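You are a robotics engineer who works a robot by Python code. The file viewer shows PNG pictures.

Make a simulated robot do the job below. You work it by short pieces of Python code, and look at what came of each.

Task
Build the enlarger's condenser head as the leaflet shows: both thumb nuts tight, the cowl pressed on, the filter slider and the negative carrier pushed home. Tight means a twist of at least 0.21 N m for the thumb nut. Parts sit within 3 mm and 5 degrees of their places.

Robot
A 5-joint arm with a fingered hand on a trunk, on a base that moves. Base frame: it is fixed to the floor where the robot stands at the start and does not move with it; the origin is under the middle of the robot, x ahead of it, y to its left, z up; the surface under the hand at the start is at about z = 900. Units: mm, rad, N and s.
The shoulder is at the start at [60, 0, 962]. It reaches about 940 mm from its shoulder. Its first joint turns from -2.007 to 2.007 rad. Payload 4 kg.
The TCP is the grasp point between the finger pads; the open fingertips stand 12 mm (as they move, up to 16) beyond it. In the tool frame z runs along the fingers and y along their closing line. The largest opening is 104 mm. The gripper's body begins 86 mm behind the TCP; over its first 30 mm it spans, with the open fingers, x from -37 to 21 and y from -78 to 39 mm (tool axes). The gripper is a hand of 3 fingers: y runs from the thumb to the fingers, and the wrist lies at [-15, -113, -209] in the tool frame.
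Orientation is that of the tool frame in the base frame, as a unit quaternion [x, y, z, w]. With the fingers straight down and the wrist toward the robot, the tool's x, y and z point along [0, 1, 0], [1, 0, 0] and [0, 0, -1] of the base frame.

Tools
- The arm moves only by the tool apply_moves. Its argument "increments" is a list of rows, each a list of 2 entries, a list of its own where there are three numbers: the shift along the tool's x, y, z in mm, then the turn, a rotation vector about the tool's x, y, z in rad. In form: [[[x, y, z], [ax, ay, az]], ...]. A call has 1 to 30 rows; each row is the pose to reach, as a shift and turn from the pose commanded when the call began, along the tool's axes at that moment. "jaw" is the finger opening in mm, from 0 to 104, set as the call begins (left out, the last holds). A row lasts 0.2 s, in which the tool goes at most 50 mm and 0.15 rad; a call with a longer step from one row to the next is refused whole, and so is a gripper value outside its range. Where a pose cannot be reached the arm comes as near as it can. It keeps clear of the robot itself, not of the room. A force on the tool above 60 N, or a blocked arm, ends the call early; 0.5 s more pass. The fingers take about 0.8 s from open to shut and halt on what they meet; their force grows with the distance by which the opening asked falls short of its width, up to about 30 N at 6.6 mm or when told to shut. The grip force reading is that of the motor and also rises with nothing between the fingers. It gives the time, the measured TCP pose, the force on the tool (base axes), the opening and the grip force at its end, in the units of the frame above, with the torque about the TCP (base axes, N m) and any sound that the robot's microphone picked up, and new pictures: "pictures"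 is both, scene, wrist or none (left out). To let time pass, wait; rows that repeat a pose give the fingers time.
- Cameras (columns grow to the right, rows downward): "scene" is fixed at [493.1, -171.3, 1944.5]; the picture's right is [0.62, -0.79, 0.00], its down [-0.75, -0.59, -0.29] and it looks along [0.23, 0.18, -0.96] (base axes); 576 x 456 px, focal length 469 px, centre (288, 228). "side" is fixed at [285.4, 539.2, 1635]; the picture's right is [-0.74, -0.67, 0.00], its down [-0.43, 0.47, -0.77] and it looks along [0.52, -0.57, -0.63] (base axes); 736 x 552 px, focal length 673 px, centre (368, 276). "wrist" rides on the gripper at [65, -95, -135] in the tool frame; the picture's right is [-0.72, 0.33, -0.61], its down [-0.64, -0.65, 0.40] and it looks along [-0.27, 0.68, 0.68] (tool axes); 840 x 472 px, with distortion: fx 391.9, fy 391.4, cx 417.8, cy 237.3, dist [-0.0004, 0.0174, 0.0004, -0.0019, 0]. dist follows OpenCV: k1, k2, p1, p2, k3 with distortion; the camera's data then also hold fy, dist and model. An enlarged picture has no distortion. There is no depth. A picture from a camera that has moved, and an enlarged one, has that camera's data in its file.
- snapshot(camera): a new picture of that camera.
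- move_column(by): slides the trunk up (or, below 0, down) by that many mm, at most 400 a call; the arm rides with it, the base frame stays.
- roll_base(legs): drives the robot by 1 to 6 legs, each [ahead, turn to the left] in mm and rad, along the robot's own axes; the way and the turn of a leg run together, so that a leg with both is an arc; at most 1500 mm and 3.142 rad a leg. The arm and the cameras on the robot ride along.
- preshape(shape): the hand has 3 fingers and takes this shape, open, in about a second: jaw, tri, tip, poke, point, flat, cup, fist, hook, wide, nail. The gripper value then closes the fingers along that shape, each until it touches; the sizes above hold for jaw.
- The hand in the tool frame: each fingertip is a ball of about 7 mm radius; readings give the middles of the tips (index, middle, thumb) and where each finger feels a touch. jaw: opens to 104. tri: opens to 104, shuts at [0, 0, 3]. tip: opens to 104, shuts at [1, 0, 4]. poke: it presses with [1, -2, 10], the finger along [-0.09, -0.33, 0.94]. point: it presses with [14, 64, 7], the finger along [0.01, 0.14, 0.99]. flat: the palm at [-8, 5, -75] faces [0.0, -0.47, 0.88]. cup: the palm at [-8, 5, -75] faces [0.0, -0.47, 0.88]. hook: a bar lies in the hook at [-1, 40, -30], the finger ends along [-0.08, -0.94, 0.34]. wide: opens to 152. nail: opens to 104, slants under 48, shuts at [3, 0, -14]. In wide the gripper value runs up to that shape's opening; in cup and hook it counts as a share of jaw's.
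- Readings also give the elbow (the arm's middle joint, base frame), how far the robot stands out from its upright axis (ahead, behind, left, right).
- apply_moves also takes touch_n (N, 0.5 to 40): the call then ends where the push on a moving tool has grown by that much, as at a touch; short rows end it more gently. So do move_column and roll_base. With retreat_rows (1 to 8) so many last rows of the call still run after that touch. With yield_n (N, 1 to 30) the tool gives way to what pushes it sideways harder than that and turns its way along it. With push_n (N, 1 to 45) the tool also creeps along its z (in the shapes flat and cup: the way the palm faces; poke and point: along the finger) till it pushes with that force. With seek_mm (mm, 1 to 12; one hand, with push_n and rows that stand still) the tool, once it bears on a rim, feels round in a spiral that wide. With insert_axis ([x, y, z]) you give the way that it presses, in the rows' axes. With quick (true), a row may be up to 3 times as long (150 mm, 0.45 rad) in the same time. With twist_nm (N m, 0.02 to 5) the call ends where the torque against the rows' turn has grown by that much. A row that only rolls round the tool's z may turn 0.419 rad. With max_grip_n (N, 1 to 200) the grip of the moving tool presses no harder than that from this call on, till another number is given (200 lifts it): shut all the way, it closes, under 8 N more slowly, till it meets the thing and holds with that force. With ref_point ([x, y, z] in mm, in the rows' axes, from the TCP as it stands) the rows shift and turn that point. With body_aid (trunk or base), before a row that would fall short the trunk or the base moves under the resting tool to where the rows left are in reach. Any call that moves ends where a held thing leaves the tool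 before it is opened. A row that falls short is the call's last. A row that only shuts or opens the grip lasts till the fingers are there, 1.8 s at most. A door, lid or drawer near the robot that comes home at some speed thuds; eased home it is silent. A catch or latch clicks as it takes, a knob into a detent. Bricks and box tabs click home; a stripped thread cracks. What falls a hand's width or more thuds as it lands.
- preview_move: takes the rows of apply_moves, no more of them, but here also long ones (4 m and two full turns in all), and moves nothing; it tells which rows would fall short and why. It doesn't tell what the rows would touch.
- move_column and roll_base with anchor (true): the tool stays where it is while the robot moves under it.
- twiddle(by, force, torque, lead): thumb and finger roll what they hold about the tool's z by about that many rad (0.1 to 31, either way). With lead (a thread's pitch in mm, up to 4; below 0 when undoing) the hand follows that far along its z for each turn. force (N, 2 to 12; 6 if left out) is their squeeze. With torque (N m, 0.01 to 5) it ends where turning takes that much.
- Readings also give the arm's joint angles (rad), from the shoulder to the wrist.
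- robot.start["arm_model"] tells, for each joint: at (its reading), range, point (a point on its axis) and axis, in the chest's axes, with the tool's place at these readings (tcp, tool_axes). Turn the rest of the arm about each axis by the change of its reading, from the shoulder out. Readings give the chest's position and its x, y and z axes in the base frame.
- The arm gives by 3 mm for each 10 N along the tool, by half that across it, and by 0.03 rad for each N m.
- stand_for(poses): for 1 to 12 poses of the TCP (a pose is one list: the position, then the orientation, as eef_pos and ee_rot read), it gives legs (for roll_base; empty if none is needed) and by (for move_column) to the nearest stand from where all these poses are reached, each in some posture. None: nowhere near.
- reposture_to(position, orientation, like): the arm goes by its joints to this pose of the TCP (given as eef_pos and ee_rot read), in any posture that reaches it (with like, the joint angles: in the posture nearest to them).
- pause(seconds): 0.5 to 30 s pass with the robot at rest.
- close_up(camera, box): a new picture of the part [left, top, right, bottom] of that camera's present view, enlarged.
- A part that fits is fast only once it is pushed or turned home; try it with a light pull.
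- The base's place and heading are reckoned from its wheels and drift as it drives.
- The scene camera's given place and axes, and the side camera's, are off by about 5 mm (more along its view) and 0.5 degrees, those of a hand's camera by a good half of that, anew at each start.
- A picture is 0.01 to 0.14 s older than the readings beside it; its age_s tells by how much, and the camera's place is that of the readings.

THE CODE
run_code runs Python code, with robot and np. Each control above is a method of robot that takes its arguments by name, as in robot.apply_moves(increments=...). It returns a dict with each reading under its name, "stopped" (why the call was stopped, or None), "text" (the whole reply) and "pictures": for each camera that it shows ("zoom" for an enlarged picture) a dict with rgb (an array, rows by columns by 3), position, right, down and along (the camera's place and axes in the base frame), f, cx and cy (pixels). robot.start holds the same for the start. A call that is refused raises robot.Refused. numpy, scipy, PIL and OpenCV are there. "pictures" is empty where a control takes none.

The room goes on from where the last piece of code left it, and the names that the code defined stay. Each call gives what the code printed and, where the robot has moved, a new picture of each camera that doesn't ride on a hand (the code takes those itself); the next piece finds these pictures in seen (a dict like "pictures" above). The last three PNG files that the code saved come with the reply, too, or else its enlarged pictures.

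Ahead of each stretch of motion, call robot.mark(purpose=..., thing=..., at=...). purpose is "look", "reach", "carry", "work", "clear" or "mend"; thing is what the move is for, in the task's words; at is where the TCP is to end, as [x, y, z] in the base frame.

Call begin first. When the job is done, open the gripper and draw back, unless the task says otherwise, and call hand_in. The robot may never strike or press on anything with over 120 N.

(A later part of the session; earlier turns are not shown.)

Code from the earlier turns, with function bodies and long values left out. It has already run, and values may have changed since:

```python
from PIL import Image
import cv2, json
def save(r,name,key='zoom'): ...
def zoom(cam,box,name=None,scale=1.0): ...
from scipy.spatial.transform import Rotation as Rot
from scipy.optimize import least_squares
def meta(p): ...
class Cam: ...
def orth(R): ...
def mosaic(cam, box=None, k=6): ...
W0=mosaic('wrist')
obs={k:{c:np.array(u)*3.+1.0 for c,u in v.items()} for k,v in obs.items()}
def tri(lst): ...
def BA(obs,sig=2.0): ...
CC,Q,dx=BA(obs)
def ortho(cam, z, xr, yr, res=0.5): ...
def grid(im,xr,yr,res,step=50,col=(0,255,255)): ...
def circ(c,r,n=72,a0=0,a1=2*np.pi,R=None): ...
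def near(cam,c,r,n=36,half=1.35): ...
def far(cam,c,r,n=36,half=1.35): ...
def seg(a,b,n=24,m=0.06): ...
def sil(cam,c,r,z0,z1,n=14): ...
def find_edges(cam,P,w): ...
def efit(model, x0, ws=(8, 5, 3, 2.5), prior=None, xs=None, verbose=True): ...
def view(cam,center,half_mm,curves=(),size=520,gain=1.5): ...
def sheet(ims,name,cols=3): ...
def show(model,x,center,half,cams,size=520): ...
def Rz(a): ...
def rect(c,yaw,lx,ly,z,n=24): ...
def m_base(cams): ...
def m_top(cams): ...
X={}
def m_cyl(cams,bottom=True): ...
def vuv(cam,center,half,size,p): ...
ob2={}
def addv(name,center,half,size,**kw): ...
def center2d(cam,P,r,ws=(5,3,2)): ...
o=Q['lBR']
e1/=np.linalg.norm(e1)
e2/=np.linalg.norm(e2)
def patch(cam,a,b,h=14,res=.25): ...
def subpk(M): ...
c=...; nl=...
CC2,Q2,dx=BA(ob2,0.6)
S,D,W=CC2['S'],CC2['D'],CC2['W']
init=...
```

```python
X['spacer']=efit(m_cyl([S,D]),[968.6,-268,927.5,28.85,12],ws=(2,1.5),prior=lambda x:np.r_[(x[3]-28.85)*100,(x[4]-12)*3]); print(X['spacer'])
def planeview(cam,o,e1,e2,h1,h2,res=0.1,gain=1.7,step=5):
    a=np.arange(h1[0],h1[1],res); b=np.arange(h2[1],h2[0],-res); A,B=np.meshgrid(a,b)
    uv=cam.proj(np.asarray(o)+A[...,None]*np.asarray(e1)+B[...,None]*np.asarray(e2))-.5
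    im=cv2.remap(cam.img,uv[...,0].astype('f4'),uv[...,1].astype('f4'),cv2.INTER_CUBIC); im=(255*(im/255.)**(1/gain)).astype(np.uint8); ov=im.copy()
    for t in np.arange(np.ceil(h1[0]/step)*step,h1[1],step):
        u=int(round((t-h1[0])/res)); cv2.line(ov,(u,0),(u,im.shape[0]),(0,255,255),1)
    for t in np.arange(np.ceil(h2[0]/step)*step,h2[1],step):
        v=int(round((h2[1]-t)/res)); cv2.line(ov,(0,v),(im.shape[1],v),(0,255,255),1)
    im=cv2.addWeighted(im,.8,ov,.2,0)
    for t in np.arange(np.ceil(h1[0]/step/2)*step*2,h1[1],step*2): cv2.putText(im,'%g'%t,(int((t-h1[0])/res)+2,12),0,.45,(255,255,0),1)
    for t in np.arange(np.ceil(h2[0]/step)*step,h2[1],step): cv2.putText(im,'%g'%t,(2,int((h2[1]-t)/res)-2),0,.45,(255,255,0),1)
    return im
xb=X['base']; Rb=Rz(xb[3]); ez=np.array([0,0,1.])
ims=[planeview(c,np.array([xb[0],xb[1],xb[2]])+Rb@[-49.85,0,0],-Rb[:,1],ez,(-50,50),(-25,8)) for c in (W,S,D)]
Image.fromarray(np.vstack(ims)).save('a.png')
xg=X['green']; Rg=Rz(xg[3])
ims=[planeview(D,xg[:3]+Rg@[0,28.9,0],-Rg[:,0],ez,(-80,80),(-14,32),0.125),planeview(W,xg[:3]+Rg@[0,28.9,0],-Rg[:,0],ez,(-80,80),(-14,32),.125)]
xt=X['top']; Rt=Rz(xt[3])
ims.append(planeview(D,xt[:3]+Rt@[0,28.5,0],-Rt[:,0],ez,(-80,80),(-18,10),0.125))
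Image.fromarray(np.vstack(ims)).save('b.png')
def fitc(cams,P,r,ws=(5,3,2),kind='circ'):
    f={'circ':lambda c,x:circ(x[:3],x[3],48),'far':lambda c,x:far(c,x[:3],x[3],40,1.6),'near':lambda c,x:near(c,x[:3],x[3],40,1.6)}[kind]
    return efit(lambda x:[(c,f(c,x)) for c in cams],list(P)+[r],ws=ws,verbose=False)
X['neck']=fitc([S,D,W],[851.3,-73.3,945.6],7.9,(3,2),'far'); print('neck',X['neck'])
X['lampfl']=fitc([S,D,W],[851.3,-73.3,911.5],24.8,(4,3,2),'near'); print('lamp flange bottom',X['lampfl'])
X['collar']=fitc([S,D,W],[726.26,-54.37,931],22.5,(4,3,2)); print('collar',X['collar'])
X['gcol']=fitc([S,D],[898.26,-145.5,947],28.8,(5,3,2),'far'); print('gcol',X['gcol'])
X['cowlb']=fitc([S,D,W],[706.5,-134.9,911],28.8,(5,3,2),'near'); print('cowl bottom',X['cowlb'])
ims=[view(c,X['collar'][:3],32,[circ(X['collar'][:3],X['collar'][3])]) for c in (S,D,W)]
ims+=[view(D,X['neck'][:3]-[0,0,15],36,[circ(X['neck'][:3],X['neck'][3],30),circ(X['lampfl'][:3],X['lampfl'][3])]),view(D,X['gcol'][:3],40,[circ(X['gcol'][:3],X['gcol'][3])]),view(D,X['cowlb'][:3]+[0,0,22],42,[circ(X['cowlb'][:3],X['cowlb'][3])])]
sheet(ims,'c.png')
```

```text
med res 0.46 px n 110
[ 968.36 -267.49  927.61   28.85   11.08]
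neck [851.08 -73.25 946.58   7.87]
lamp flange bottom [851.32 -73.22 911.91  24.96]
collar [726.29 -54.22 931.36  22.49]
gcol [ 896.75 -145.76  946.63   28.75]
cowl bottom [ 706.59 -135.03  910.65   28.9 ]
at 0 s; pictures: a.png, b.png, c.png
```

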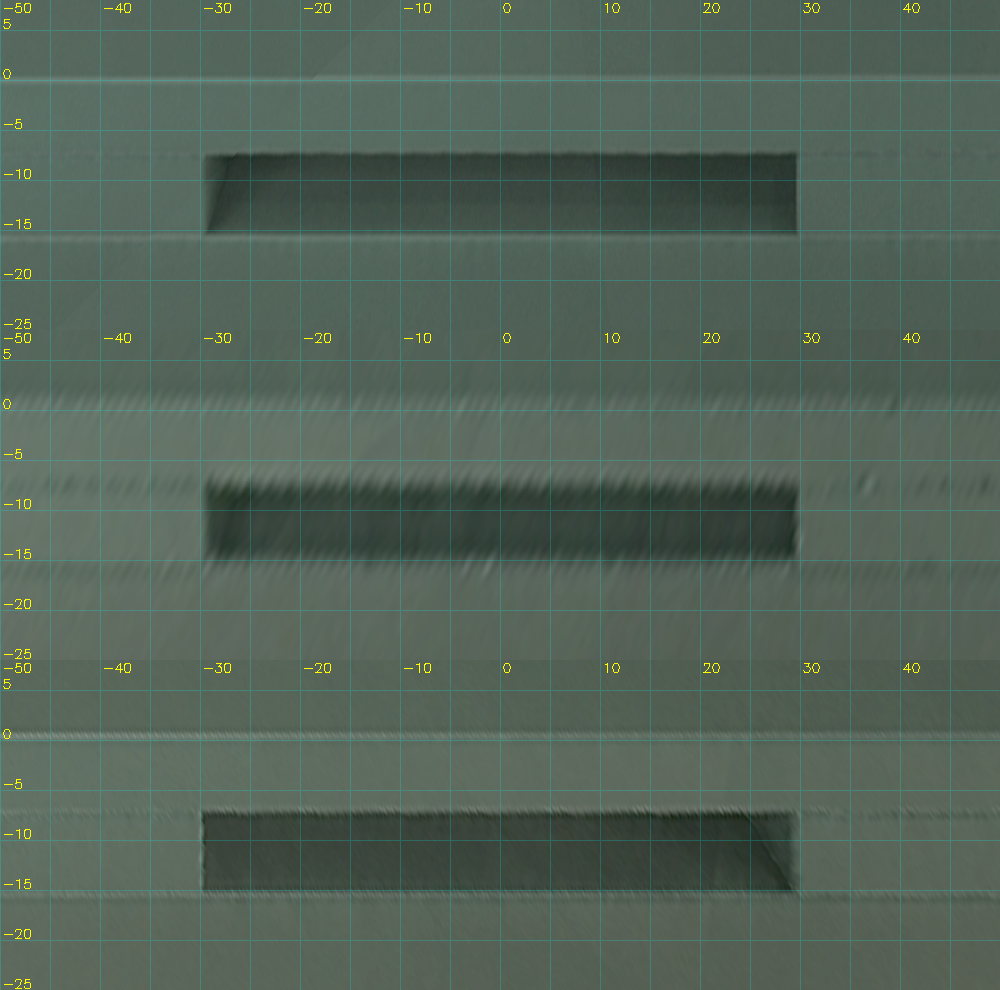

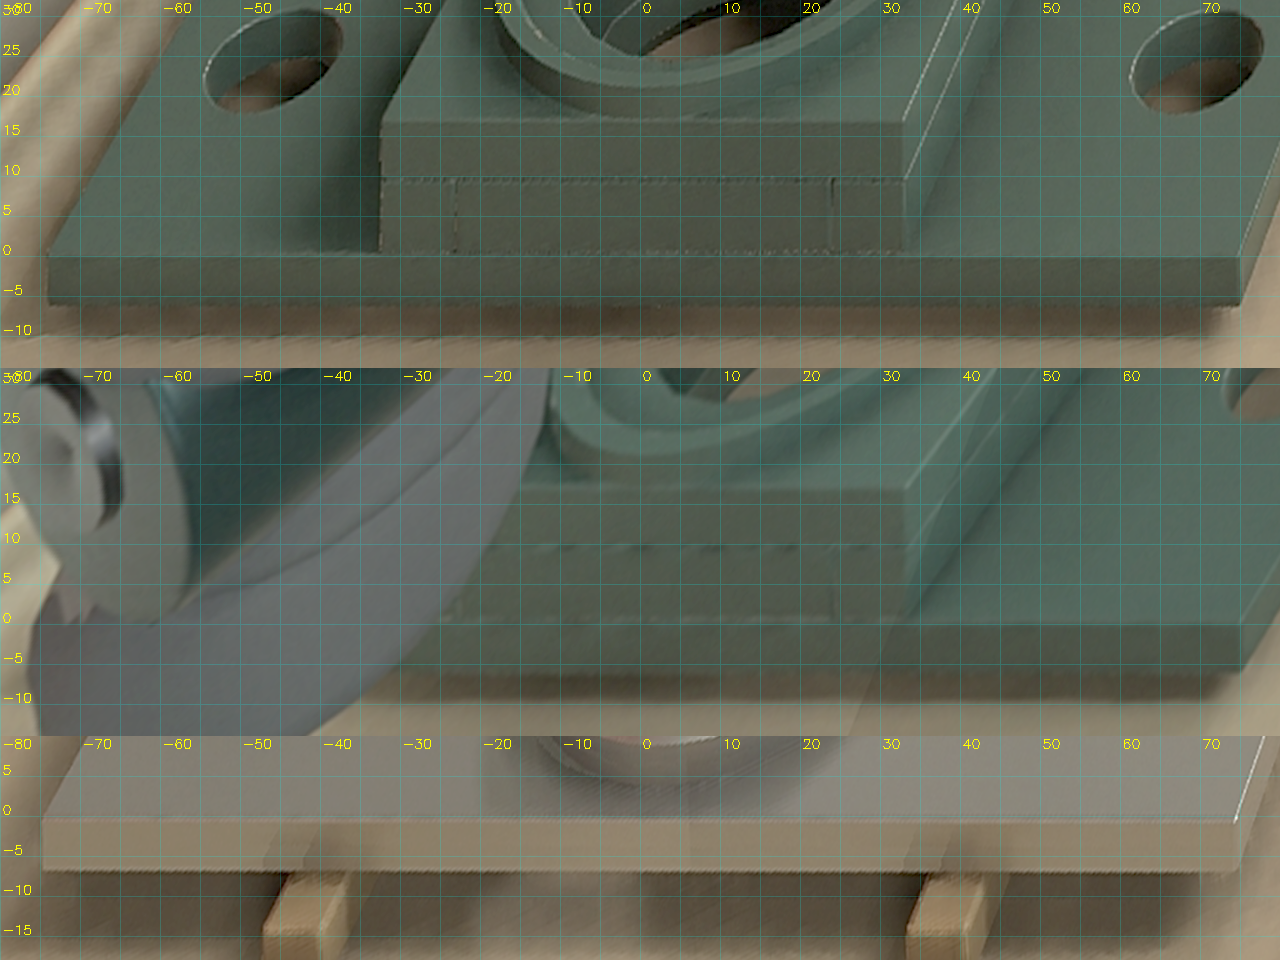

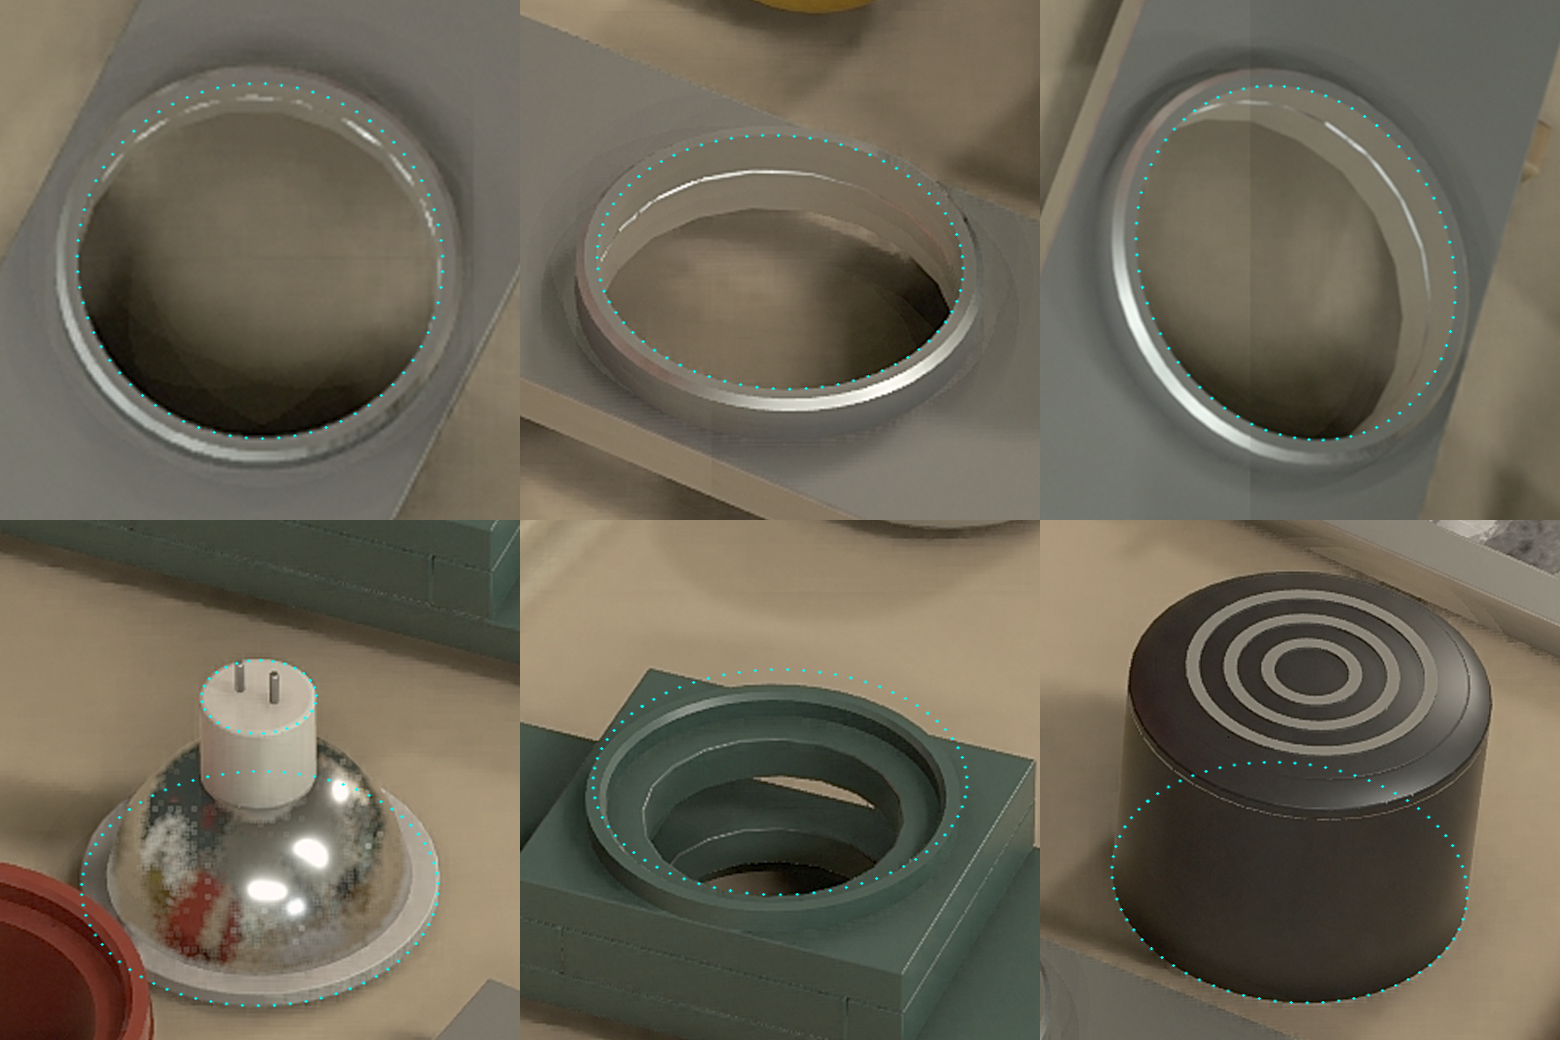

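```python
A_T=np.array([0,np.sin(np.radians(37)),np.cos(np.radians(37))]); W_T=np.array([-15,-113,-209.])
L1=np.hypot(52.5,337.3); L2=np.hypot(338.3,112.8); O1=np.arctan2(52.5,337.3)-0.04485; O2=np.arctan2(338.3,112.8)-0.04485-1.30917
B0=np.radians(37); R_DOWN=np.array([[0,1,0],[1,0,0],[0,0,-1.]])
def Ry(a): return Rot.from_rotvec([0,a,0]).as_matrix()
def Rloc(beta,rho): return Ry(B0-beta)@R_DOWN@Rot.from_rotvec(A_T*rho).as_matrix()
st={}
def upd(r):
    for k,v in r.items():
        if k not in('pictures',): st[k]=v
    st['p']=np.array(r['eef_pos'],float); st['R']=Rot.from_quat(r['ee_rot']).as_matrix()
    ax=np.array(st['chest axes']); st['h']=np.arctan2(ax[0][1],ax[0][0]); st['sh']=np.array(st['chest position'])+60*ax[0]
    return r
upd(robot.start)
def pose(p,beta=B0,rho=0.,sh=None):
    sh=st['sh'] if sh is None else sh
    Rl=Rloc(beta,rho); d=(Rl@-W_T)[1]; v=np.asarray(p)[:2]-sh[:2]
    az=np.arctan2(v[1],v[0])-np.arcsin(d/np.linalg.norm(v))
    return Rz(az)@Rl
def wrap(a): return (a+np.pi)%(2*np.pi)-np.pi
def decomp(p,R,sh=None):
    sh=st['sh'] if sh is None else sh
    w=p+R@W_T; az=np.arctan2(w[1]-sh[1],w[0]-sh[0]); Rl=Rz(-az)@R; a=Rl@A_T
    beta=np.arctan2(a[0],-a[2]); off=np.arcsin(a[1])
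    rv=Rot.from_matrix((Ry(B0-beta)@R_DOWN).T@Rl).as_rotvec()
    return az,beta,rv@A_T,off
def ik(p,R,sh=None,h=None):
    sh=st['sh'] if sh is None else sh; h=st['h'] if h is None else h
    az,beta,rho,off=decomp(p,R,sh); w=p+R@W_T-sh; r=np.hypot(w[0],w[1]); d=np.linalg.norm(w)
    e=np.arccos(np.clip((d*d-L1*L1-L2*L2)/(2*L1*L2),-1,1)); a1=np.arctan2(r,w[2])-np.arctan2(L2*np.sin(e),L1+L2*np.cos(e))
    j1=a1-O1; j13=a1+e-O2
    return np.array([wrap(h-az),j1,j13-j1,np.pi-beta-j13,rho]),d,off
print(ik(st['p'],st['R']),st['joint angles'])
def rel(poses,p0=None,R0=None):
    p0=st['p'] if p0 is None else p0; R0=st['R'] if R0 is None else R0
    return [[(R0.T@(p-p0)).round(3).tolist(),Rot.from_matrix(R0.T@R).as_rotvec().round(5).tolist()] for p,R in poses]
def rounded(pts,rad):
    pts=[np.asarray(p,float) for p in pts]; out=[pts[0]]
    for i in range(1,len(pts)-1):
        a,b,c=pts[i-1],pts[i],pts[i+1]; la,lc=np.linalg.norm((a-b)[:3]),np.linalg.norm((c-b)[:3])
        ri=rad[i-1] if np.ndim(rad) else rad
        ra=min(ri,la*(.5 if i>1 else 1)); rc=min(ri,lc*(.5 if i<len(pts)-2 else 1))
        p,q=b+(a-b)*ra/max(la,1e-6),b+(c-b)*rc/max(lc,1e-6)
        for t in np.linspace(0,1,16): out.append((1-t)**2*p+2*t*(1-t)*b+t*t*q)
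    out.append(pts[-1]); return np.array(out)
def path(wps,rad=50,v=42,w=0.13,acc=14,nmin=1):
    # wps: list of (x,y,z[,beta,rho]) in the robot's frame; starts at the present pose
    az,b0,r0,_=decomp(st['p'],st['R']); pts=[np.r_[st['p'],b0,r0]]
    for q in wps: pts.append(np.r_[q,pts[-1][3:]] if len(q)==3 else np.asarray(q,float))
    P=rounded(pts,rad); dense=[P[0]]
    for a,b in zip(P[:-1],P[1:]):
        n=int(max(np.linalg.norm((b-a)[:3])/3,np.abs(b-a)[3:].max()/.02))+1
        dense+=[a+(b-a)*t for t in np.linspace(0,1,n+1)[1:]]
    P=np.array(dense); Rs=Rot.from_matrix([pose(q[:3],q[3],q[4]) for q in P])
    ds=np.maximum(np.linalg.norm(np.diff(P[:,:3],axis=0),axis=1),(Rs[:-1].inv()*Rs[1:]).magnitude()*v/w)+1e-9
    s=np.r_[0,np.cumsum(ds)]; n=nmin
    while True:
        k=np.minimum(np.minimum(np.arange(1,n+1),np.arange(n,0,-1))*acc,v)
        if k.sum()>=s[-1]: break
        n+=1
    ss=np.cumsum(k)/k.sum()*s[-1]; Q=np.stack([np.interp(ss,s,P[:,i]) for i in range(5)],1)
    return [(q[:3],pose(q[:3],q[3],q[4])) for q in Q]
LIM=np.array([[-1.954,1.954],[-.314,2.705],[.035,2.565],[-2.007,2.007],[-3.002,3.002]])
def check(poses):
    J=np.array([ik(p,R)[0] for p,R in poses]); d=max(ik(p,R)[1] for p,R in poses)
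    ok=(J>LIM[:,0]).all() and (J<LIM[:,1]).all() and d<696
    print('rows',len(poses),'ok' if ok else 'NOT OK','jmin',J.min(0),'jmax',J.max(0),'dmax %.0f'%d); return ok
def rep(r,full=False):
    if full: print(r['text']); return
    az,b,ro,off=decomp(st['p'],st['R'])
    print('t',st['time_s'],'p',st['p'],'az/beta/rho/off',np.degrees([az,b,ro,off]),'F',st['ft_force'],'T',st['torque'],'w',st['gripper_width'],'g',st['grip_force'],'stopped',r['stopped'])
    known=('time_s','eef_pos','ee_rot','ft_force','torque:','gripper_width','grip_force','shape','joint angles','elbow','trunk travel','robot x','stands out','chest ')
    for l in r['text'].split('\n'):
        if not l.startswith(known): print('   ',l)
def go(poses,**kw):
    r=upd(robot.apply_moves(increments=rel(poses),**kw)); rep(r); return r
# tray rim
tc=np.radians(10.7); Rt_=Rz(tc)
def uv2w(u,v,z=0): return Rt_@np.array([u,v,z],float)
def w2uv(p): return Rt_.T@np.r_[p[:2],p[2] if len(p)>2 else 0]
ims=[planeview(c,[0,0,z],-Rt_[:,1],Rt_[:,0],(100,220),(860,970),0.25,step=10) for z in (916,922) for c in (S,D,W)]
sheet(ims,'a.png')
print(w2uv([530,343]),w2uv([681,-446]),w2uv(S.onz(np.array([781,189])*3.,905.3)),w2uv(S.onz(np.array([1150,616])*3.,905.3)),w2uv(S.onz(np.array([402,187])*3.,905.3)))
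```

```text
(array([ 0.01,  0.04,  1.32,  1.14, -0.01]), np.float64(594.9027213289197), np.float64(-0.00415645524826305)) [0.012, 0.045, 0.0, 1.309, 0.0, 1.141, -0.01]
[584.47 238.63   0.  ] [ 586.35 -564.68    0.  ] [1177.62 -185.06  905.3 ] [ 868.86 -761.53  905.3 ] [959.02 242.96 905.3 ]
at 0 s; pictures: a.png
```

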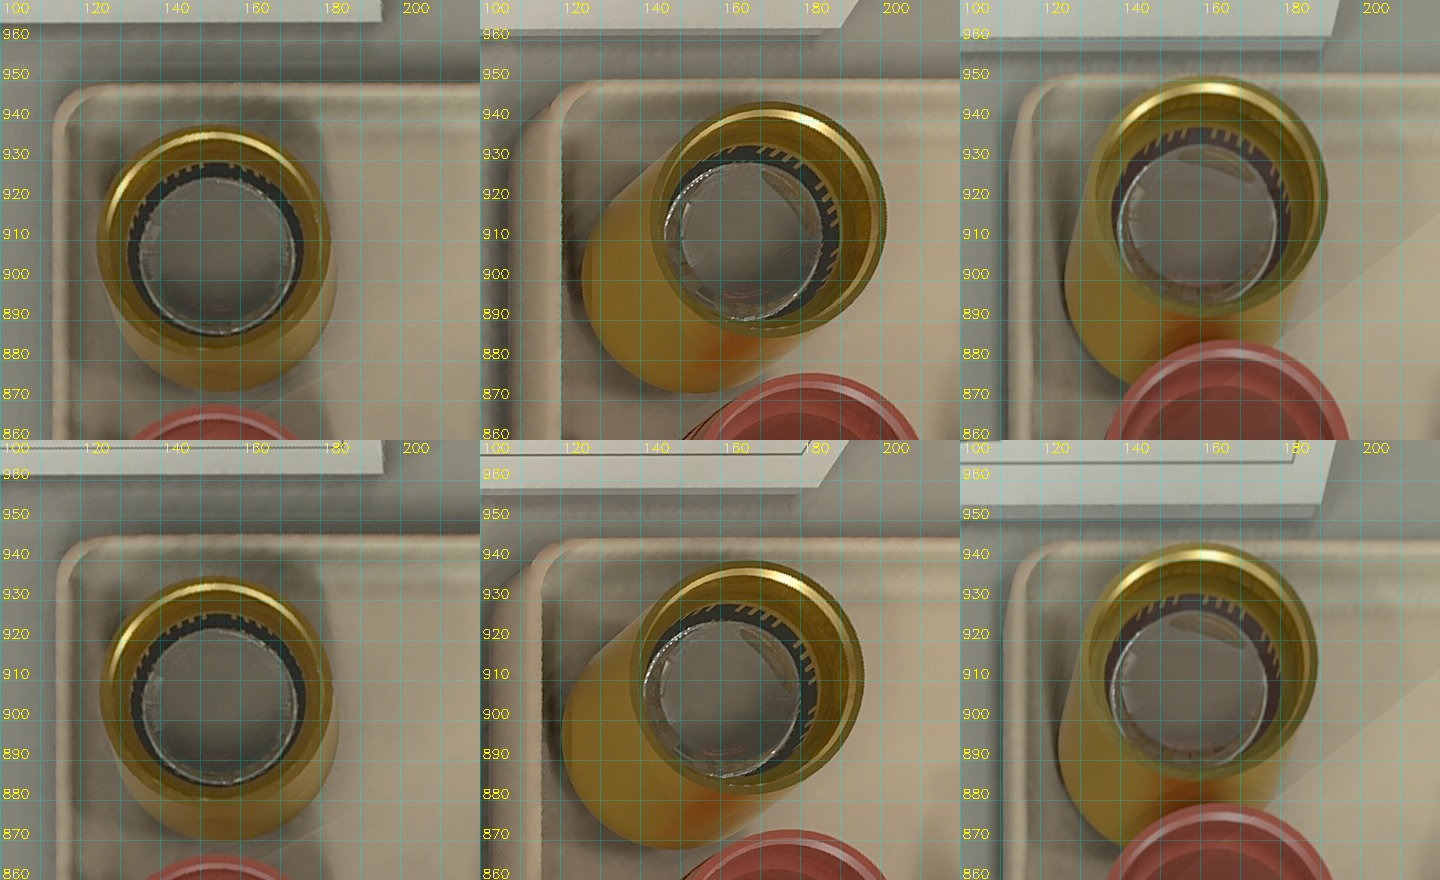

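```python
HE_R=W.R@st['R']; HE_p=st['R'].T@(W.pos-st['p'])   # wrist camera in tool frame (refined)
HE0_R=W0.R@st['R']; HE0_p=st['R'].T@(W0.pos-st['p']); print(HE_p,HE0_p)
start_p,start_R=st['p'].copy(),st['R'].copy()
robot.mark(purpose='reach',thing='black lens cell',at=[781,-305,935])
r=upd(robot.roll_base(legs=[[235,0]])); rep(r,True)
P=path([[781,-305,1060,B0,0],[781,-305,1000]],rad=70); check(P)
print(robot.preview_move(increments=rel(P))['text'])
```

```text
[  62.52  -95.13 -134.78] [  62.51  -94.75 -134.81]
time_s: 2.0
eef_pos: [808.1, 12.6, 1202.4]
ee_rot: [0.707, 0.708, -0.002, 0.002]
ft_force: [0.3, -0.2, -1.0]
torque: [-0.01, 0.03, 0.02]
gripper_width: 103.7
grip_force: 0.1
shape: jaw
fingertips: [[5.8, 58.2, 2.0], [-10.2, 58.7, 3.8], [-0.2, -59.2, 2.2]]
joint angles: [0.012, 0.045, 0.0, 1.309, 0.0, 1.141, -0.01]
elbow: [356.9, -2.0, 1297.6]
trunk travel left (down, up): [-475.0, 515.0]
robot x, y, heading: [240.4, 3.7, 0.004]
stands out: [641.0, 286.0, 326.0, 326.0]
chest position: [245.6, 0.8, 961.5]
chest axes: [[1.0, 0.0063, -0.0003], [-0.0063, 1.0, -0.0001], [0.0003, 0.0001, 1.0]]
rows 12 ok jmin [ 0.04  0.    1.34  0.6  -0.01] jmax [0.61 0.2  1.69 1.12 0.  ] dmax 590
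every row is in reach
fingertips at the last pose, as now bent (base frame): [[833.0, -333.0, 998.0], [824.0, -348.0, 997.0], [733.0, -272.0, 999.0]]
at 2 s; pictures: scene, side
```

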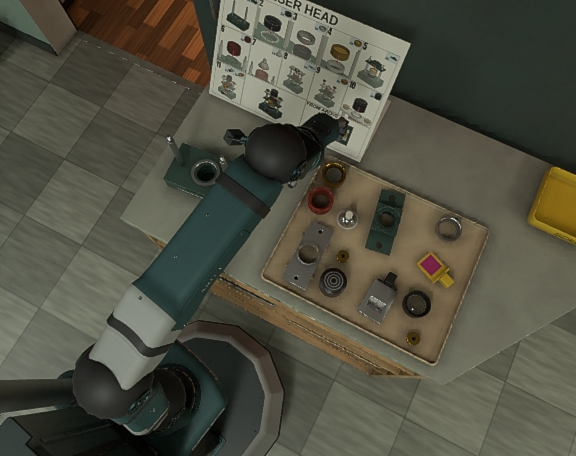

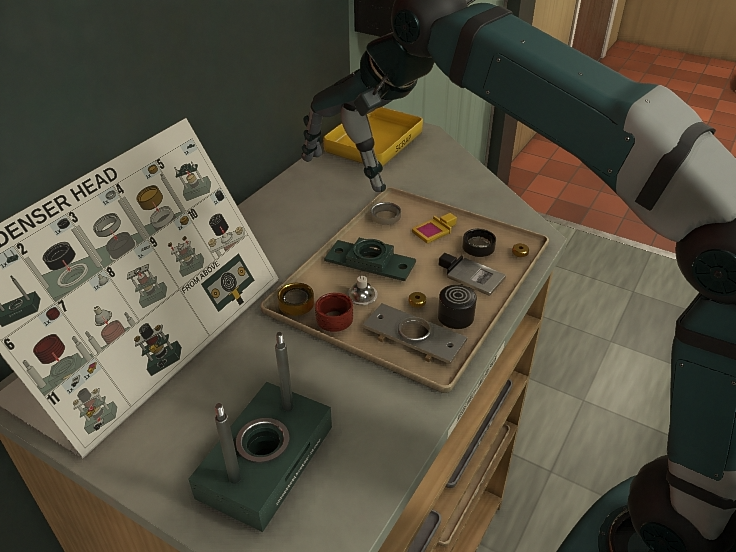

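```python
Twr={'a':0.0,'t':np.zeros(3)}   # world = Rz(a)*robot + t
def r2w(p): return Rz(Twr['a'])@np.asarray(p,float)+Twr['t']
def w2r(p): return Rz(-Twr['a'])@(np.asarray(p,float)-Twr['t'])
def handcam(c,pw=None,Rw=None):
    pw=r2w(st['p']) if pw is None else pw; Rw=Rz(Twr['a'])@st['R'] if Rw is None else Rw
    return Cam(pw+Rw@HE_p,HE_R@Rw.T,c.f,c.cx,c.cy,c.img,'wrist')
def toolpose(c):
    Rw=c.R.T@HE_R; return c.pos-Rw@HE_p,Rw
def fixed(c):
    o=S if c.name=='scene' else D
    return Cam(o.pos,o.R,c.f,c.cx,c.cy,c.img,c.name)
def look(name,P,half,k=6):
    o=S if name=='scene' else D; uv=o.proj(P)/6; h=half*o.f/6/np.dot(np.asarray(P)-o.pos,o.R[2])
    return fixed(mosaic(name,[uv[0]-h,uv[1]-h,uv[0]+h,uv[1]+h],k))
here={'black','spacer','brass','red','green','top','lamp','n1','n2','cowl','slider','carrier','base'}
def quad(K,n=14): return [seg(K[i],K[(i+1)%4],n,.1) for i in range(4)]
def feats(cam,only=None):
    o=[]; H=here if only is None else only
    for k in ('black','brass','red'):
        if k in H: o+=[far(cam,X[k][:3],X[k][3],40,1.6),near(cam,X[k][:3]-[0,0,X[k][4]],X[k][3],30,1.2)]
    for k in ('top','green'):
        if k in H:
            x=X[k]; R=Rz(x[3]); o+=[circ(x[:3]+R@[s*x[6],0,0],x[7],20) for s in (1,-1)]
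    if 'top' in H: o.append(circ(X['collar'][:3],X['collar'][3],40))
    for k in ('n1','n2'):
        if k in H: o.append(circ(Q2[k],4.3,20))
    if 'lamp' in H: o+=[far(cam,X['neck'][:3],X['neck'][3],14,1.6),near(cam,X['lampfl'][:3],X['lampfl'][3],24,1.3)]
    if 'cowl' in H: o.append(near(cam,X['cowlb'][:3],X['cowlb'][3],30,1.3))
    if 'slider' in H: o+=quad([Q2[k] for k in ('sw1','sw2','sw4','sw3')])
    if 'carrier' in H: o+=quad([Q2[k] for k in ('cw1','cw2','cw3','cw4')],10)
    if 'base' in H:
        x=X['base']; R=Rz(x[3]); o+=rect(x[:3],x[3],x[4],x[5],x[2],30)
        for sg in (1,-1):
            p=x[:3]+R@[0,sg*x[8],0]; o+=sil(cam,p,x[9],x[2]+8,x[12]-8,20); o+=[circ([p[0],p[1],x[10]],x[11],16),near(cam,[p[0],p[1],x[12]],x[9]-.8,12,1.6)]
    return o
def inview(cam,P,m=20):
    z=(P-cam.pos)@cam.R[2]; uv=cam.proj(P)
    return (z>20)&(uv[:,0]>m)&(uv[:,1]>m)&(uv[:,0]<cam.img.shape[1]-m)&(uv[:,1]<cam.img.shape[0]-m)
def visfeats(cam,F):
    o=[]
    for P in F:
        k=inview(cam,P)
        if k.all(): o.append(P)
        elif k.sum()>=6 and (np.diff(np.where(k)[0])==1).all(): o.append(P[k])
    return o
def coarse(cam,F,rng=12,ang=1.2,step=1.0):
    sc=840./cam.img.shape[1]; im=cv2.resize(cam.img,None,fx=sc,fy=sc,interpolation=cv2.INTER_AREA).astype('f4'); im=cv2.GaussianBlur(np.sqrt(im)*12,(0,0),1.0)
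    gx=cv2.Sobel(im,cv2.CV_32F,1,0)/8; gy=cv2.Sobel(im,cv2.CV_32F,0,1)/8
    P=np.vstack(F); N=[]
    for c in F:
        t=np.gradient(cam.proj(c),axis=0); t/=np.linalg.norm(t,axis=1,keepdims=True); N.append(np.stack([-t[:,1],t[:,0]],1))
    N=np.vstack(N); c0=P.mean(0); best=[]
    g=np.arange(-rng,rng+.01,step); DX,DY=[a.ravel() for a in np.meshgrid(g,g)]
    for a in np.radians(np.arange(-ang,ang+.01,.3)):
      for dz in (-2,0,2):
        Pa=(P-c0)@Rz(a).T+c0; uv=cam.proj(Pa[None]+np.stack([DX,DY,0*DX+dz],1)[:,None])*sc-.5
        u,v=uv[...,0].astype('f4'),uv[...,1].astype('f4')
        e=np.linalg.norm(cv2.remap(gx,u,v,cv2.INTER_LINEAR)*N[None,:,0,None]+cv2.remap(gy,u,v,cv2.INTER_LINEAR)*N[None,:,1,None],axis=2)
        s=np.minimum(e,6).mean(1); i=s.argmax(); best.append((s[i],a,DX[i],DY[i],dz,np.median(s)))
    s,a,dx,dy,dz,m=max(best); print('  coarse score %.2f (median %.2f) a %.2f d %.1f %.1f %.1f'%(s,m,np.degrees(a),dx,dy,dz))
    pos=Rz(-a)@(cam.pos-c0-[dx,dy,dz])+c0
    return Cam(pos,cam.R@Rz(a),cam.f,cam.cx,cam.cy,cam.img,cam.name)
def overlay(cam,F,name,wid=1400):
    s=wid/cam.img.shape[1]; im=cv2.resize(cam.img,None,fx=s,fy=s,interpolation=cv2.INTER_AREA); im=(255*(im/255.)**(1/1.3)).astype(np.uint8)
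    for P in F:
        for a in cam.proj(P)*s-.5:
            if abs(a).max()<5000: cv2.circle(im,(int(round(a[0]*16)),int(round(a[1]*16))),14,(0,255,255),-1,cv2.LINE_AA,4)
    if name: Image.fromarray(im).save(name)
    return im
LOC=[]
def locate(raw,only=None,extra=None,rng=12,ang=1.2,name='a.png',update=True,docoarse=True):
    c=handcam(raw); ff=lambda c:visfeats(c,feats(c,only)+(extra(c) if extra else []))
    if docoarse: c=coarse(c,ff(c),rng,ang)
    F=ff(c); k=c.f/2351
    x=efit(lambda x:[(cc,P) for cc in [c.moved(x[:3],x[3:])] for P in F],np.zeros(6),ws=(max(4,12*k),max(3,6*k),max(2,3*k),2),prior=lambda x:np.r_[x[:3]/3,x[3:5]/.004,x[5]/.01],xs=[1,1,1,.003,.003,.003])
    c=c.moved(x[:3],x[3:]); pw,Rw=toolpose(c); rv=Rot.from_matrix(Rw@st['R'].T).as_rotvec()
    print('  tool in world',pw,'minus predicted',pw-r2w(st['p']),'rot world/robot deg',np.degrees(rv))
    LOC.append((st['time_s'],st['p'].copy(),st['R'].copy(),c.pos.copy(),c.R.copy()))
    if update: Twr['a']=rv[2]; Twr['t']=pw-Rz(rv[2])@st['p']
    if name: overlay(c,F,name)
    return c
raw=mosaic('wrist',k=3); c=locate(raw)
```

```text
coarse score 5.71 (median 3.21) a 0.00 d 4.0 2.0 0.0
  med res 0.21 px n 271
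  tool in world [ 803.98   10.83 1202.57] minus predicted [-4.12 -1.77  0.17] rot world/robot deg [-0.04  0.07 -0.15]
at 2 s; pictures: a.png
```

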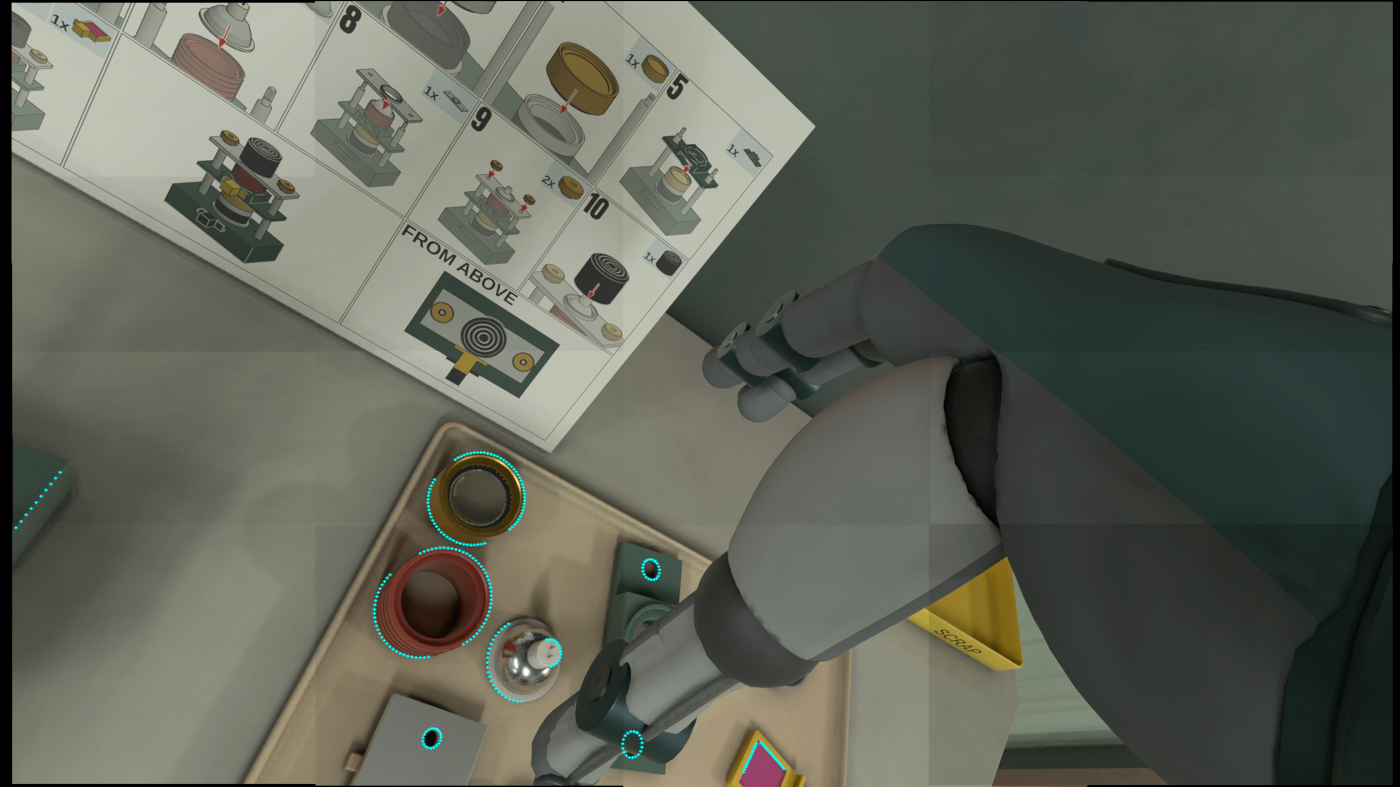

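```python
def tcp_for(pw,off,beta=B0,rho=0.):
    # TCP (robot frame) that puts tool-frame point off at world point pw
    q=w2r(pw); p=q.copy()
    for i in range(6): p=q-pose(p,beta,rho)@np.asarray(off,float)
    return p
g=tcp_for([X['black'][0],X['black'][1],985],[-2.2,0,0])
P=path([np.r_[g+[0,0,60],B0,0],g],rad=70); check(P)
r=go(P,jaw=78); print(g)
raw=mosaic('wrist',k=3); c=locate(raw,rng=6,ang=.6)
pw,Rw=toolpose(c); tips=[pw+Rw@np.array(t) for t in st['fingertips']]
def ball(cam,P,r,n=24):
    d=P-cam.pos; d/=np.linalg.norm(d); a=np.cross(d,[0,0,1.]); a/=np.linalg.norm(a); b=np.cross(d,a)
    return circ(P,r,n,R=np.stack([a,b,d],1))
s1=look('scene',pw,75); d1=look('side',pw+[0,0,20],95)
sheet([view(s1,pw,72,[ball(s1,t,7) for t in tips],760),view(d1,pw+[0,0,20],90,[ball(d1,t,7) for t in tips],760)],'b.png',2)
sheet([view(c,t,22,[ball(c,t,7) for t in tips],500) for t in tips],'c.png')
```

```text
rows 12 ok jmin [ 0.04  0.01  1.34  0.56 -0.01] jmax [0.59 0.22 1.71 1.12 0.  ] dmax 590
t 4.7 p [ 787.7 -301.9  986.9] az/beta/rho/off [-33.73  37.21  -0.06   0.23] F [-0.3, -0.3, 0.5] T [0.0, -0.02, 0.0] w 77.8 g 0.1 stopped None
    fingertips: [[6.3, 45.7, 4.5], [-11.2, 45.8, 4.6], [-0.2, -47.2, 2.6]]
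    joints allow a turn about the tool's z of: [0.0, 0.0]
[ 787.53 -301.72  984.83]
  coarse score 5.76 (median 3.16) a -0.30 d -1.0 0.0 0.0
  med res 0.56 px n 130
  tool in world [ 784.42 -306.6   986.7 ] minus predicted [ 1.69 -2.99 -0.37] rot world/robot deg [ 2.77 -0.07  0.25]
at 5 s; pictures: scene, side, a.png, b.png, c.png
```

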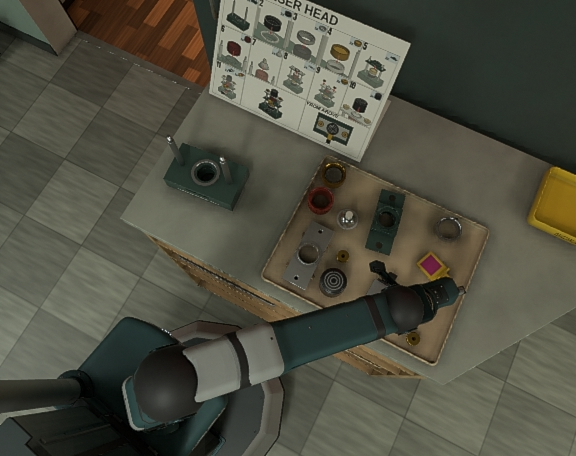

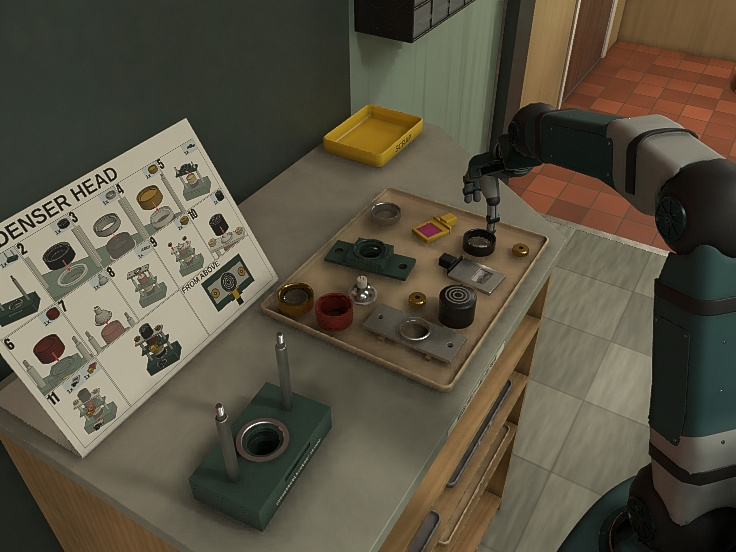

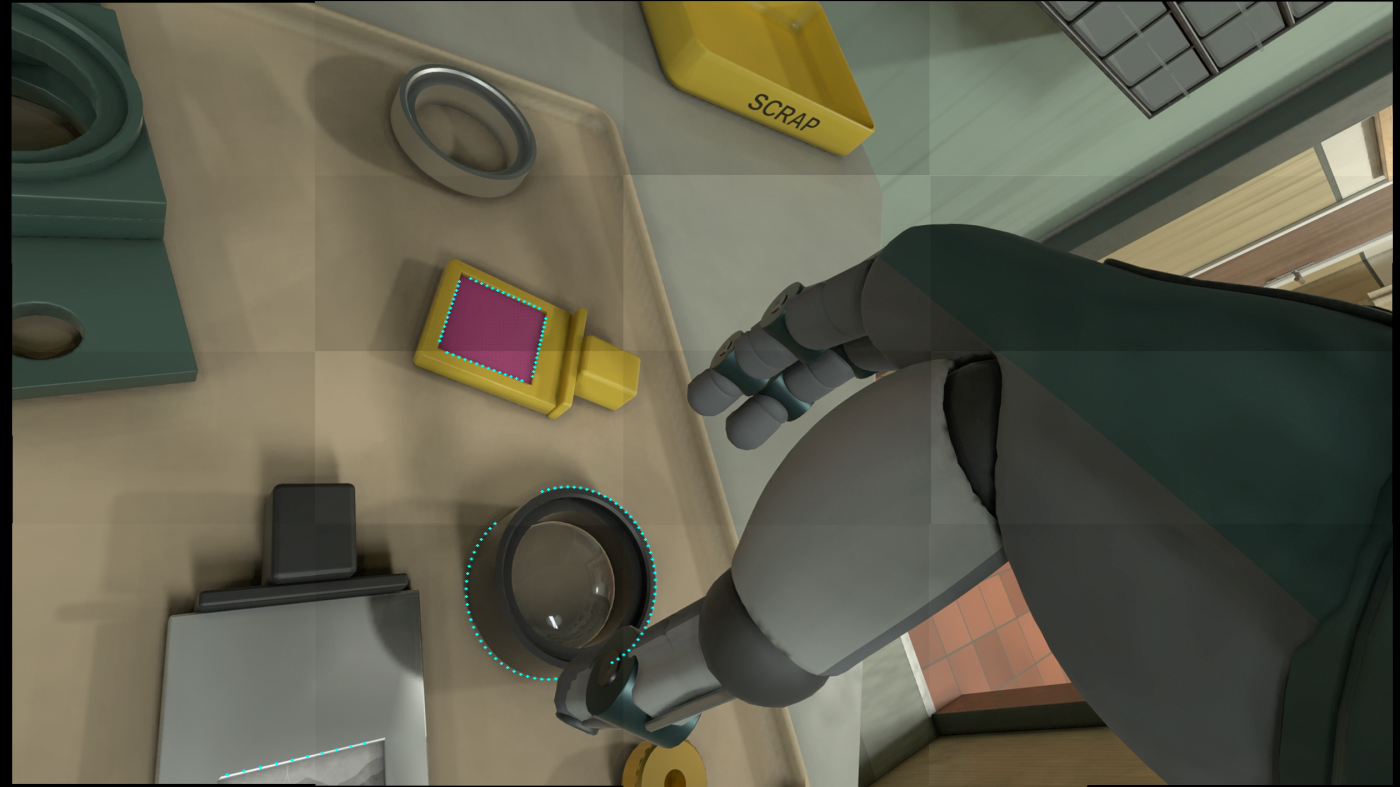

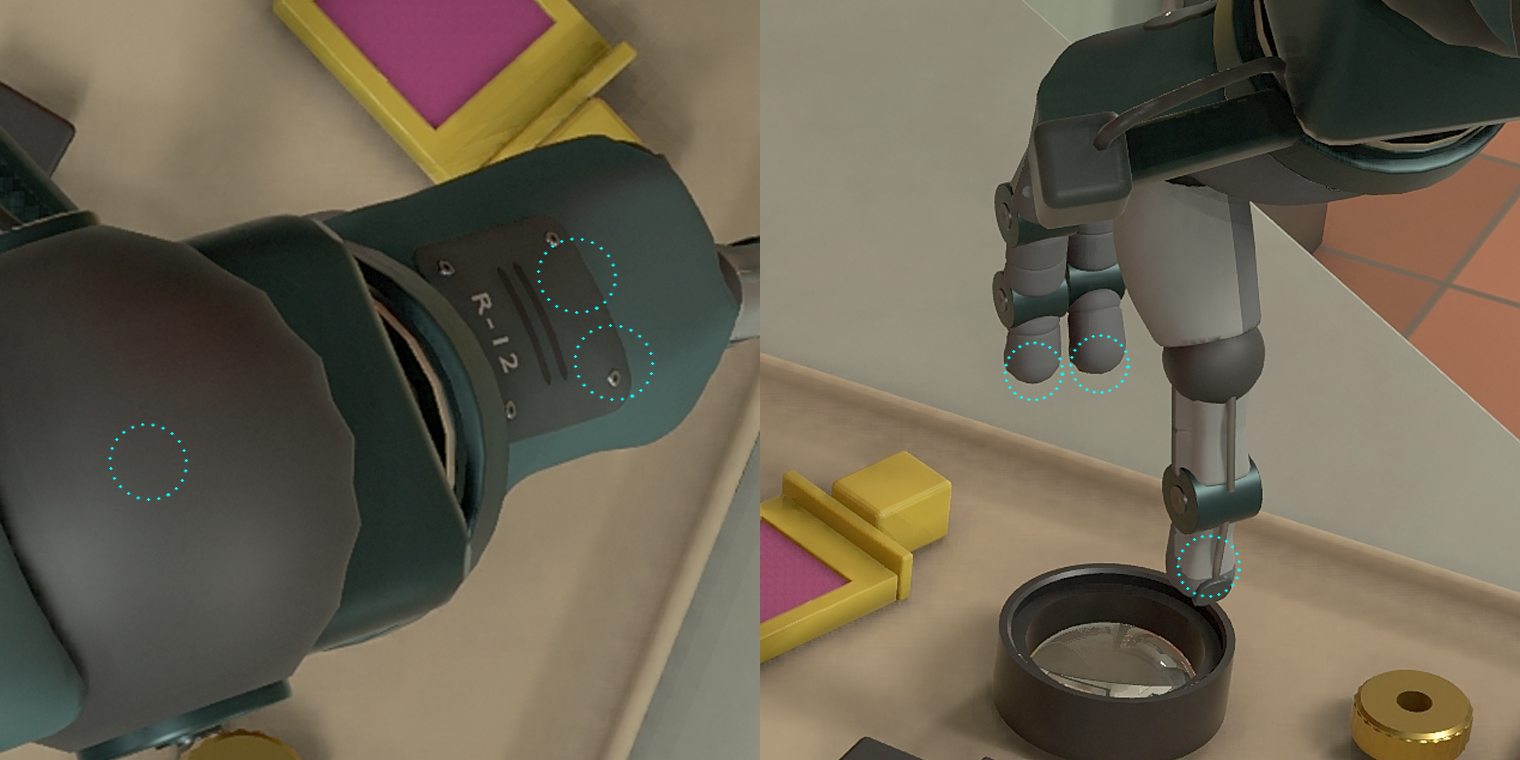

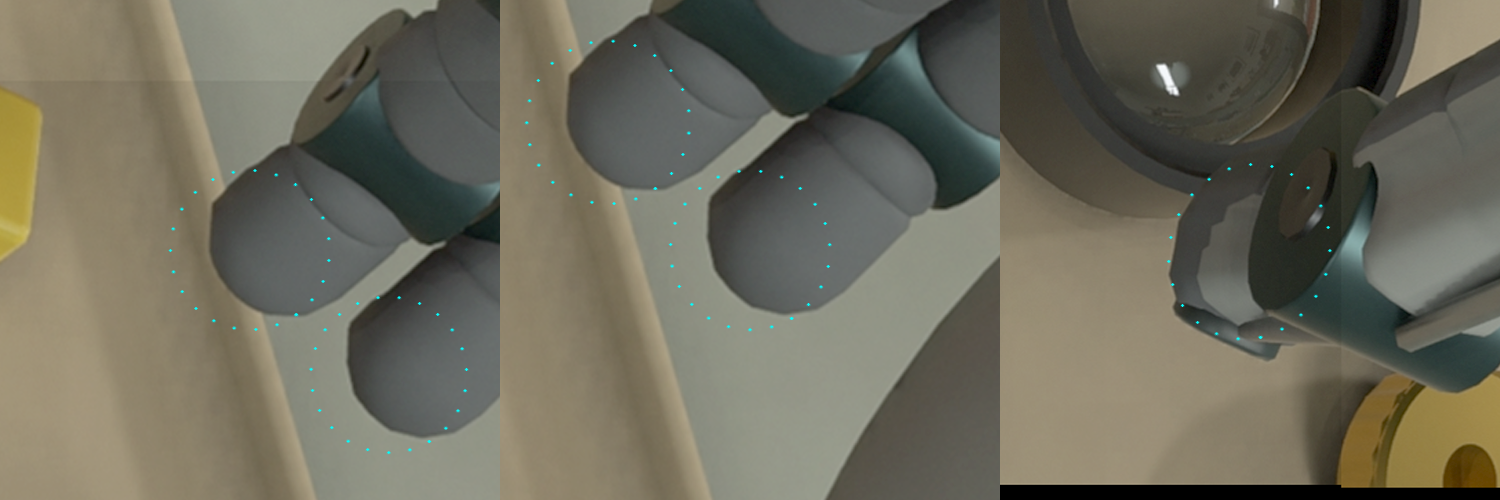

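```python
def efit(model,x0,ws=(8,5,3,2.5),prior=None,xs=None,verbose=True):
    x=np.array(x0,float)
    for w in ws:
        E=[find_edges(c,P,w) for c,P in model(x)]; fs=max(.6,w/4)
        def data(x): return np.concatenate([((c.proj(P)-e)*n).sum(1)*k for (c,P),(e,n,k) in zip(model(x),E)])
        for it in range(4):
            r0=data(x); wt=1/np.sqrt(1+(r0/(fs*(2 if it==0 else 1)))**2)
            def res(x): return np.r_[data(x)*wt,np.atleast_1d(prior(x)) if prior is not None else (x-np.array(x0))*0.01]
            x=least_squares(res,x,x_scale=xs if xs is not None else 1.0,max_nfev=8).x
    r0=data(x); r0=r0[r0!=0]
    if verbose: print('  med res %.2f px'%np.median(np.abs(r0)),'n',len(r0),'inl %.2f'%np.mean(np.abs(r0)<1))
    return x
# better world features from the fixed cameras: windows as rectangles
def m_win(cams): return lambda x:[(c,s) for c in cams for s in rect(x[:3],x[3],x[4],x[5],x[2],20)]
k=np.array([Q2[n] for n in ('sw1','sw2','sw3','sw4')]); X['swin']=efit(m_win([S,D]),np.r_[k.mean(0),np.radians(-102.2),35,35],ws=(3,2),xs=[1,1,1,.02,1,1]); print(X['swin'],np.degrees(X['swin'][3]))
k=np.array([Q2[n] for n in ('cw1','cw2','cw3','cw4')]); X['cwin']=efit(m_win([S,D]),np.r_[k.mean(0),np.radians(5.5),24.4,36.6],ws=(3,2),xs=[1,1,1,.02,1,1]); print(X['cwin'],np.degrees(X['cwin'][3]))
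X['spin']=fitc([S,D],[968.5,-267.8,923.4],21.9,(4,3,2),'far'); print('spacer bore',X['spin'])
_feats=feats
def feats(cam,only=None):
    H=here if only is None else only
    o=_feats(cam,set(H)-{'slider','carrier'})
    if 'slider' in H: x=X['swin']; o+=rect(x[:3],x[3],x[4],x[5],x[2],16)
    if 'carrier' in H: x=X['cwin']; o+=rect(x[:3],x[3],x[4],x[5],x[2],12)
    if 'spacer' in H: x=X['spacer']; o+=[far(cam,x[:3],x[3],30,1.6)]
    return o
def locate(raw,only=None,extra=None,rng=12,ang=1.2,name='a.png',update=True,docoarse=True,tilt=.0008):
    c=handcam(raw); ff=lambda c:visfeats(c,feats(c,only)+(extra(c) if extra else []))
    if docoarse: c=coarse(c,ff(c),rng,ang)
    F=ff(c); k=c.f/2351
    x=efit(lambda x:[(cc,P) for cc in [c.moved(x[:3],x[3:])] for P in F],np.zeros(6),ws=(max(4,12*k),max(3,6*k),max(2,3*k),2),prior=lambda x:np.r_[x[:3]/3,x[3:5]/tilt,x[5]/.005],xs=[1,1,1,.003,.003,.003])
    c=c.moved(x[:3],x[3:]); pw,Rw=toolpose(c); rv=Rot.from_matrix(Rw@st['R'].T).as_rotvec()
    print('  tool in world',pw,'minus predicted',pw-r2w(st['p']),'rot world/robot deg',np.degrees(rv))
    LOC.append((st['time_s'],st['p'].copy(),st['R'].copy(),c.pos.copy(),c.R.copy()))
    if update: Twr['a']=rv[2]; Twr['t']=pw-Rz(rv[2])@st['p']
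    if name: overlay(c,F,name)
    return c
LOC.pop()
Twr['a']=np.radians(-.15); Twr['t']=np.array([803.98,10.83,1202.57])-Rz(Twr['a'])@np.array([808.1,12.6,1202.4])
c=locate(raw,rng=6,ang=.6)
pw,Rw=toolpose(c); tips=[pw+Rw@np.array(t) for t in st['fingertips']]
sheet([view(d1,pw+[0,0,0],60,[ball(d1,t,7) for t in tips],900)],'b.png',1)
```

```text
med res 0.08 px n 160 inl 1.00
[ 875.87 -283.2   919.9    -1.78   35.82   35.75] -102.08802181388478
  med res 0.26 px n 160 inl 0.89
[ 727.46 -236.76  918.2     0.1    24.2    35.85] 5.96466919266456
spacer bore [ 969.13 -269.46  923.76   21.93]
  coarse score 5.64 (median 3.40) a 0.00 d -1.0 -1.0 -2.0
  med res 0.34 px n 165 inl 0.79
  tool in world [ 783.93 -302.18  988.3 ] minus predicted [1.18 1.44 1.23] rot world/robot deg [ 0.01 -0.01 -0.17]
at 5 s; pictures: a.png, b.png
```

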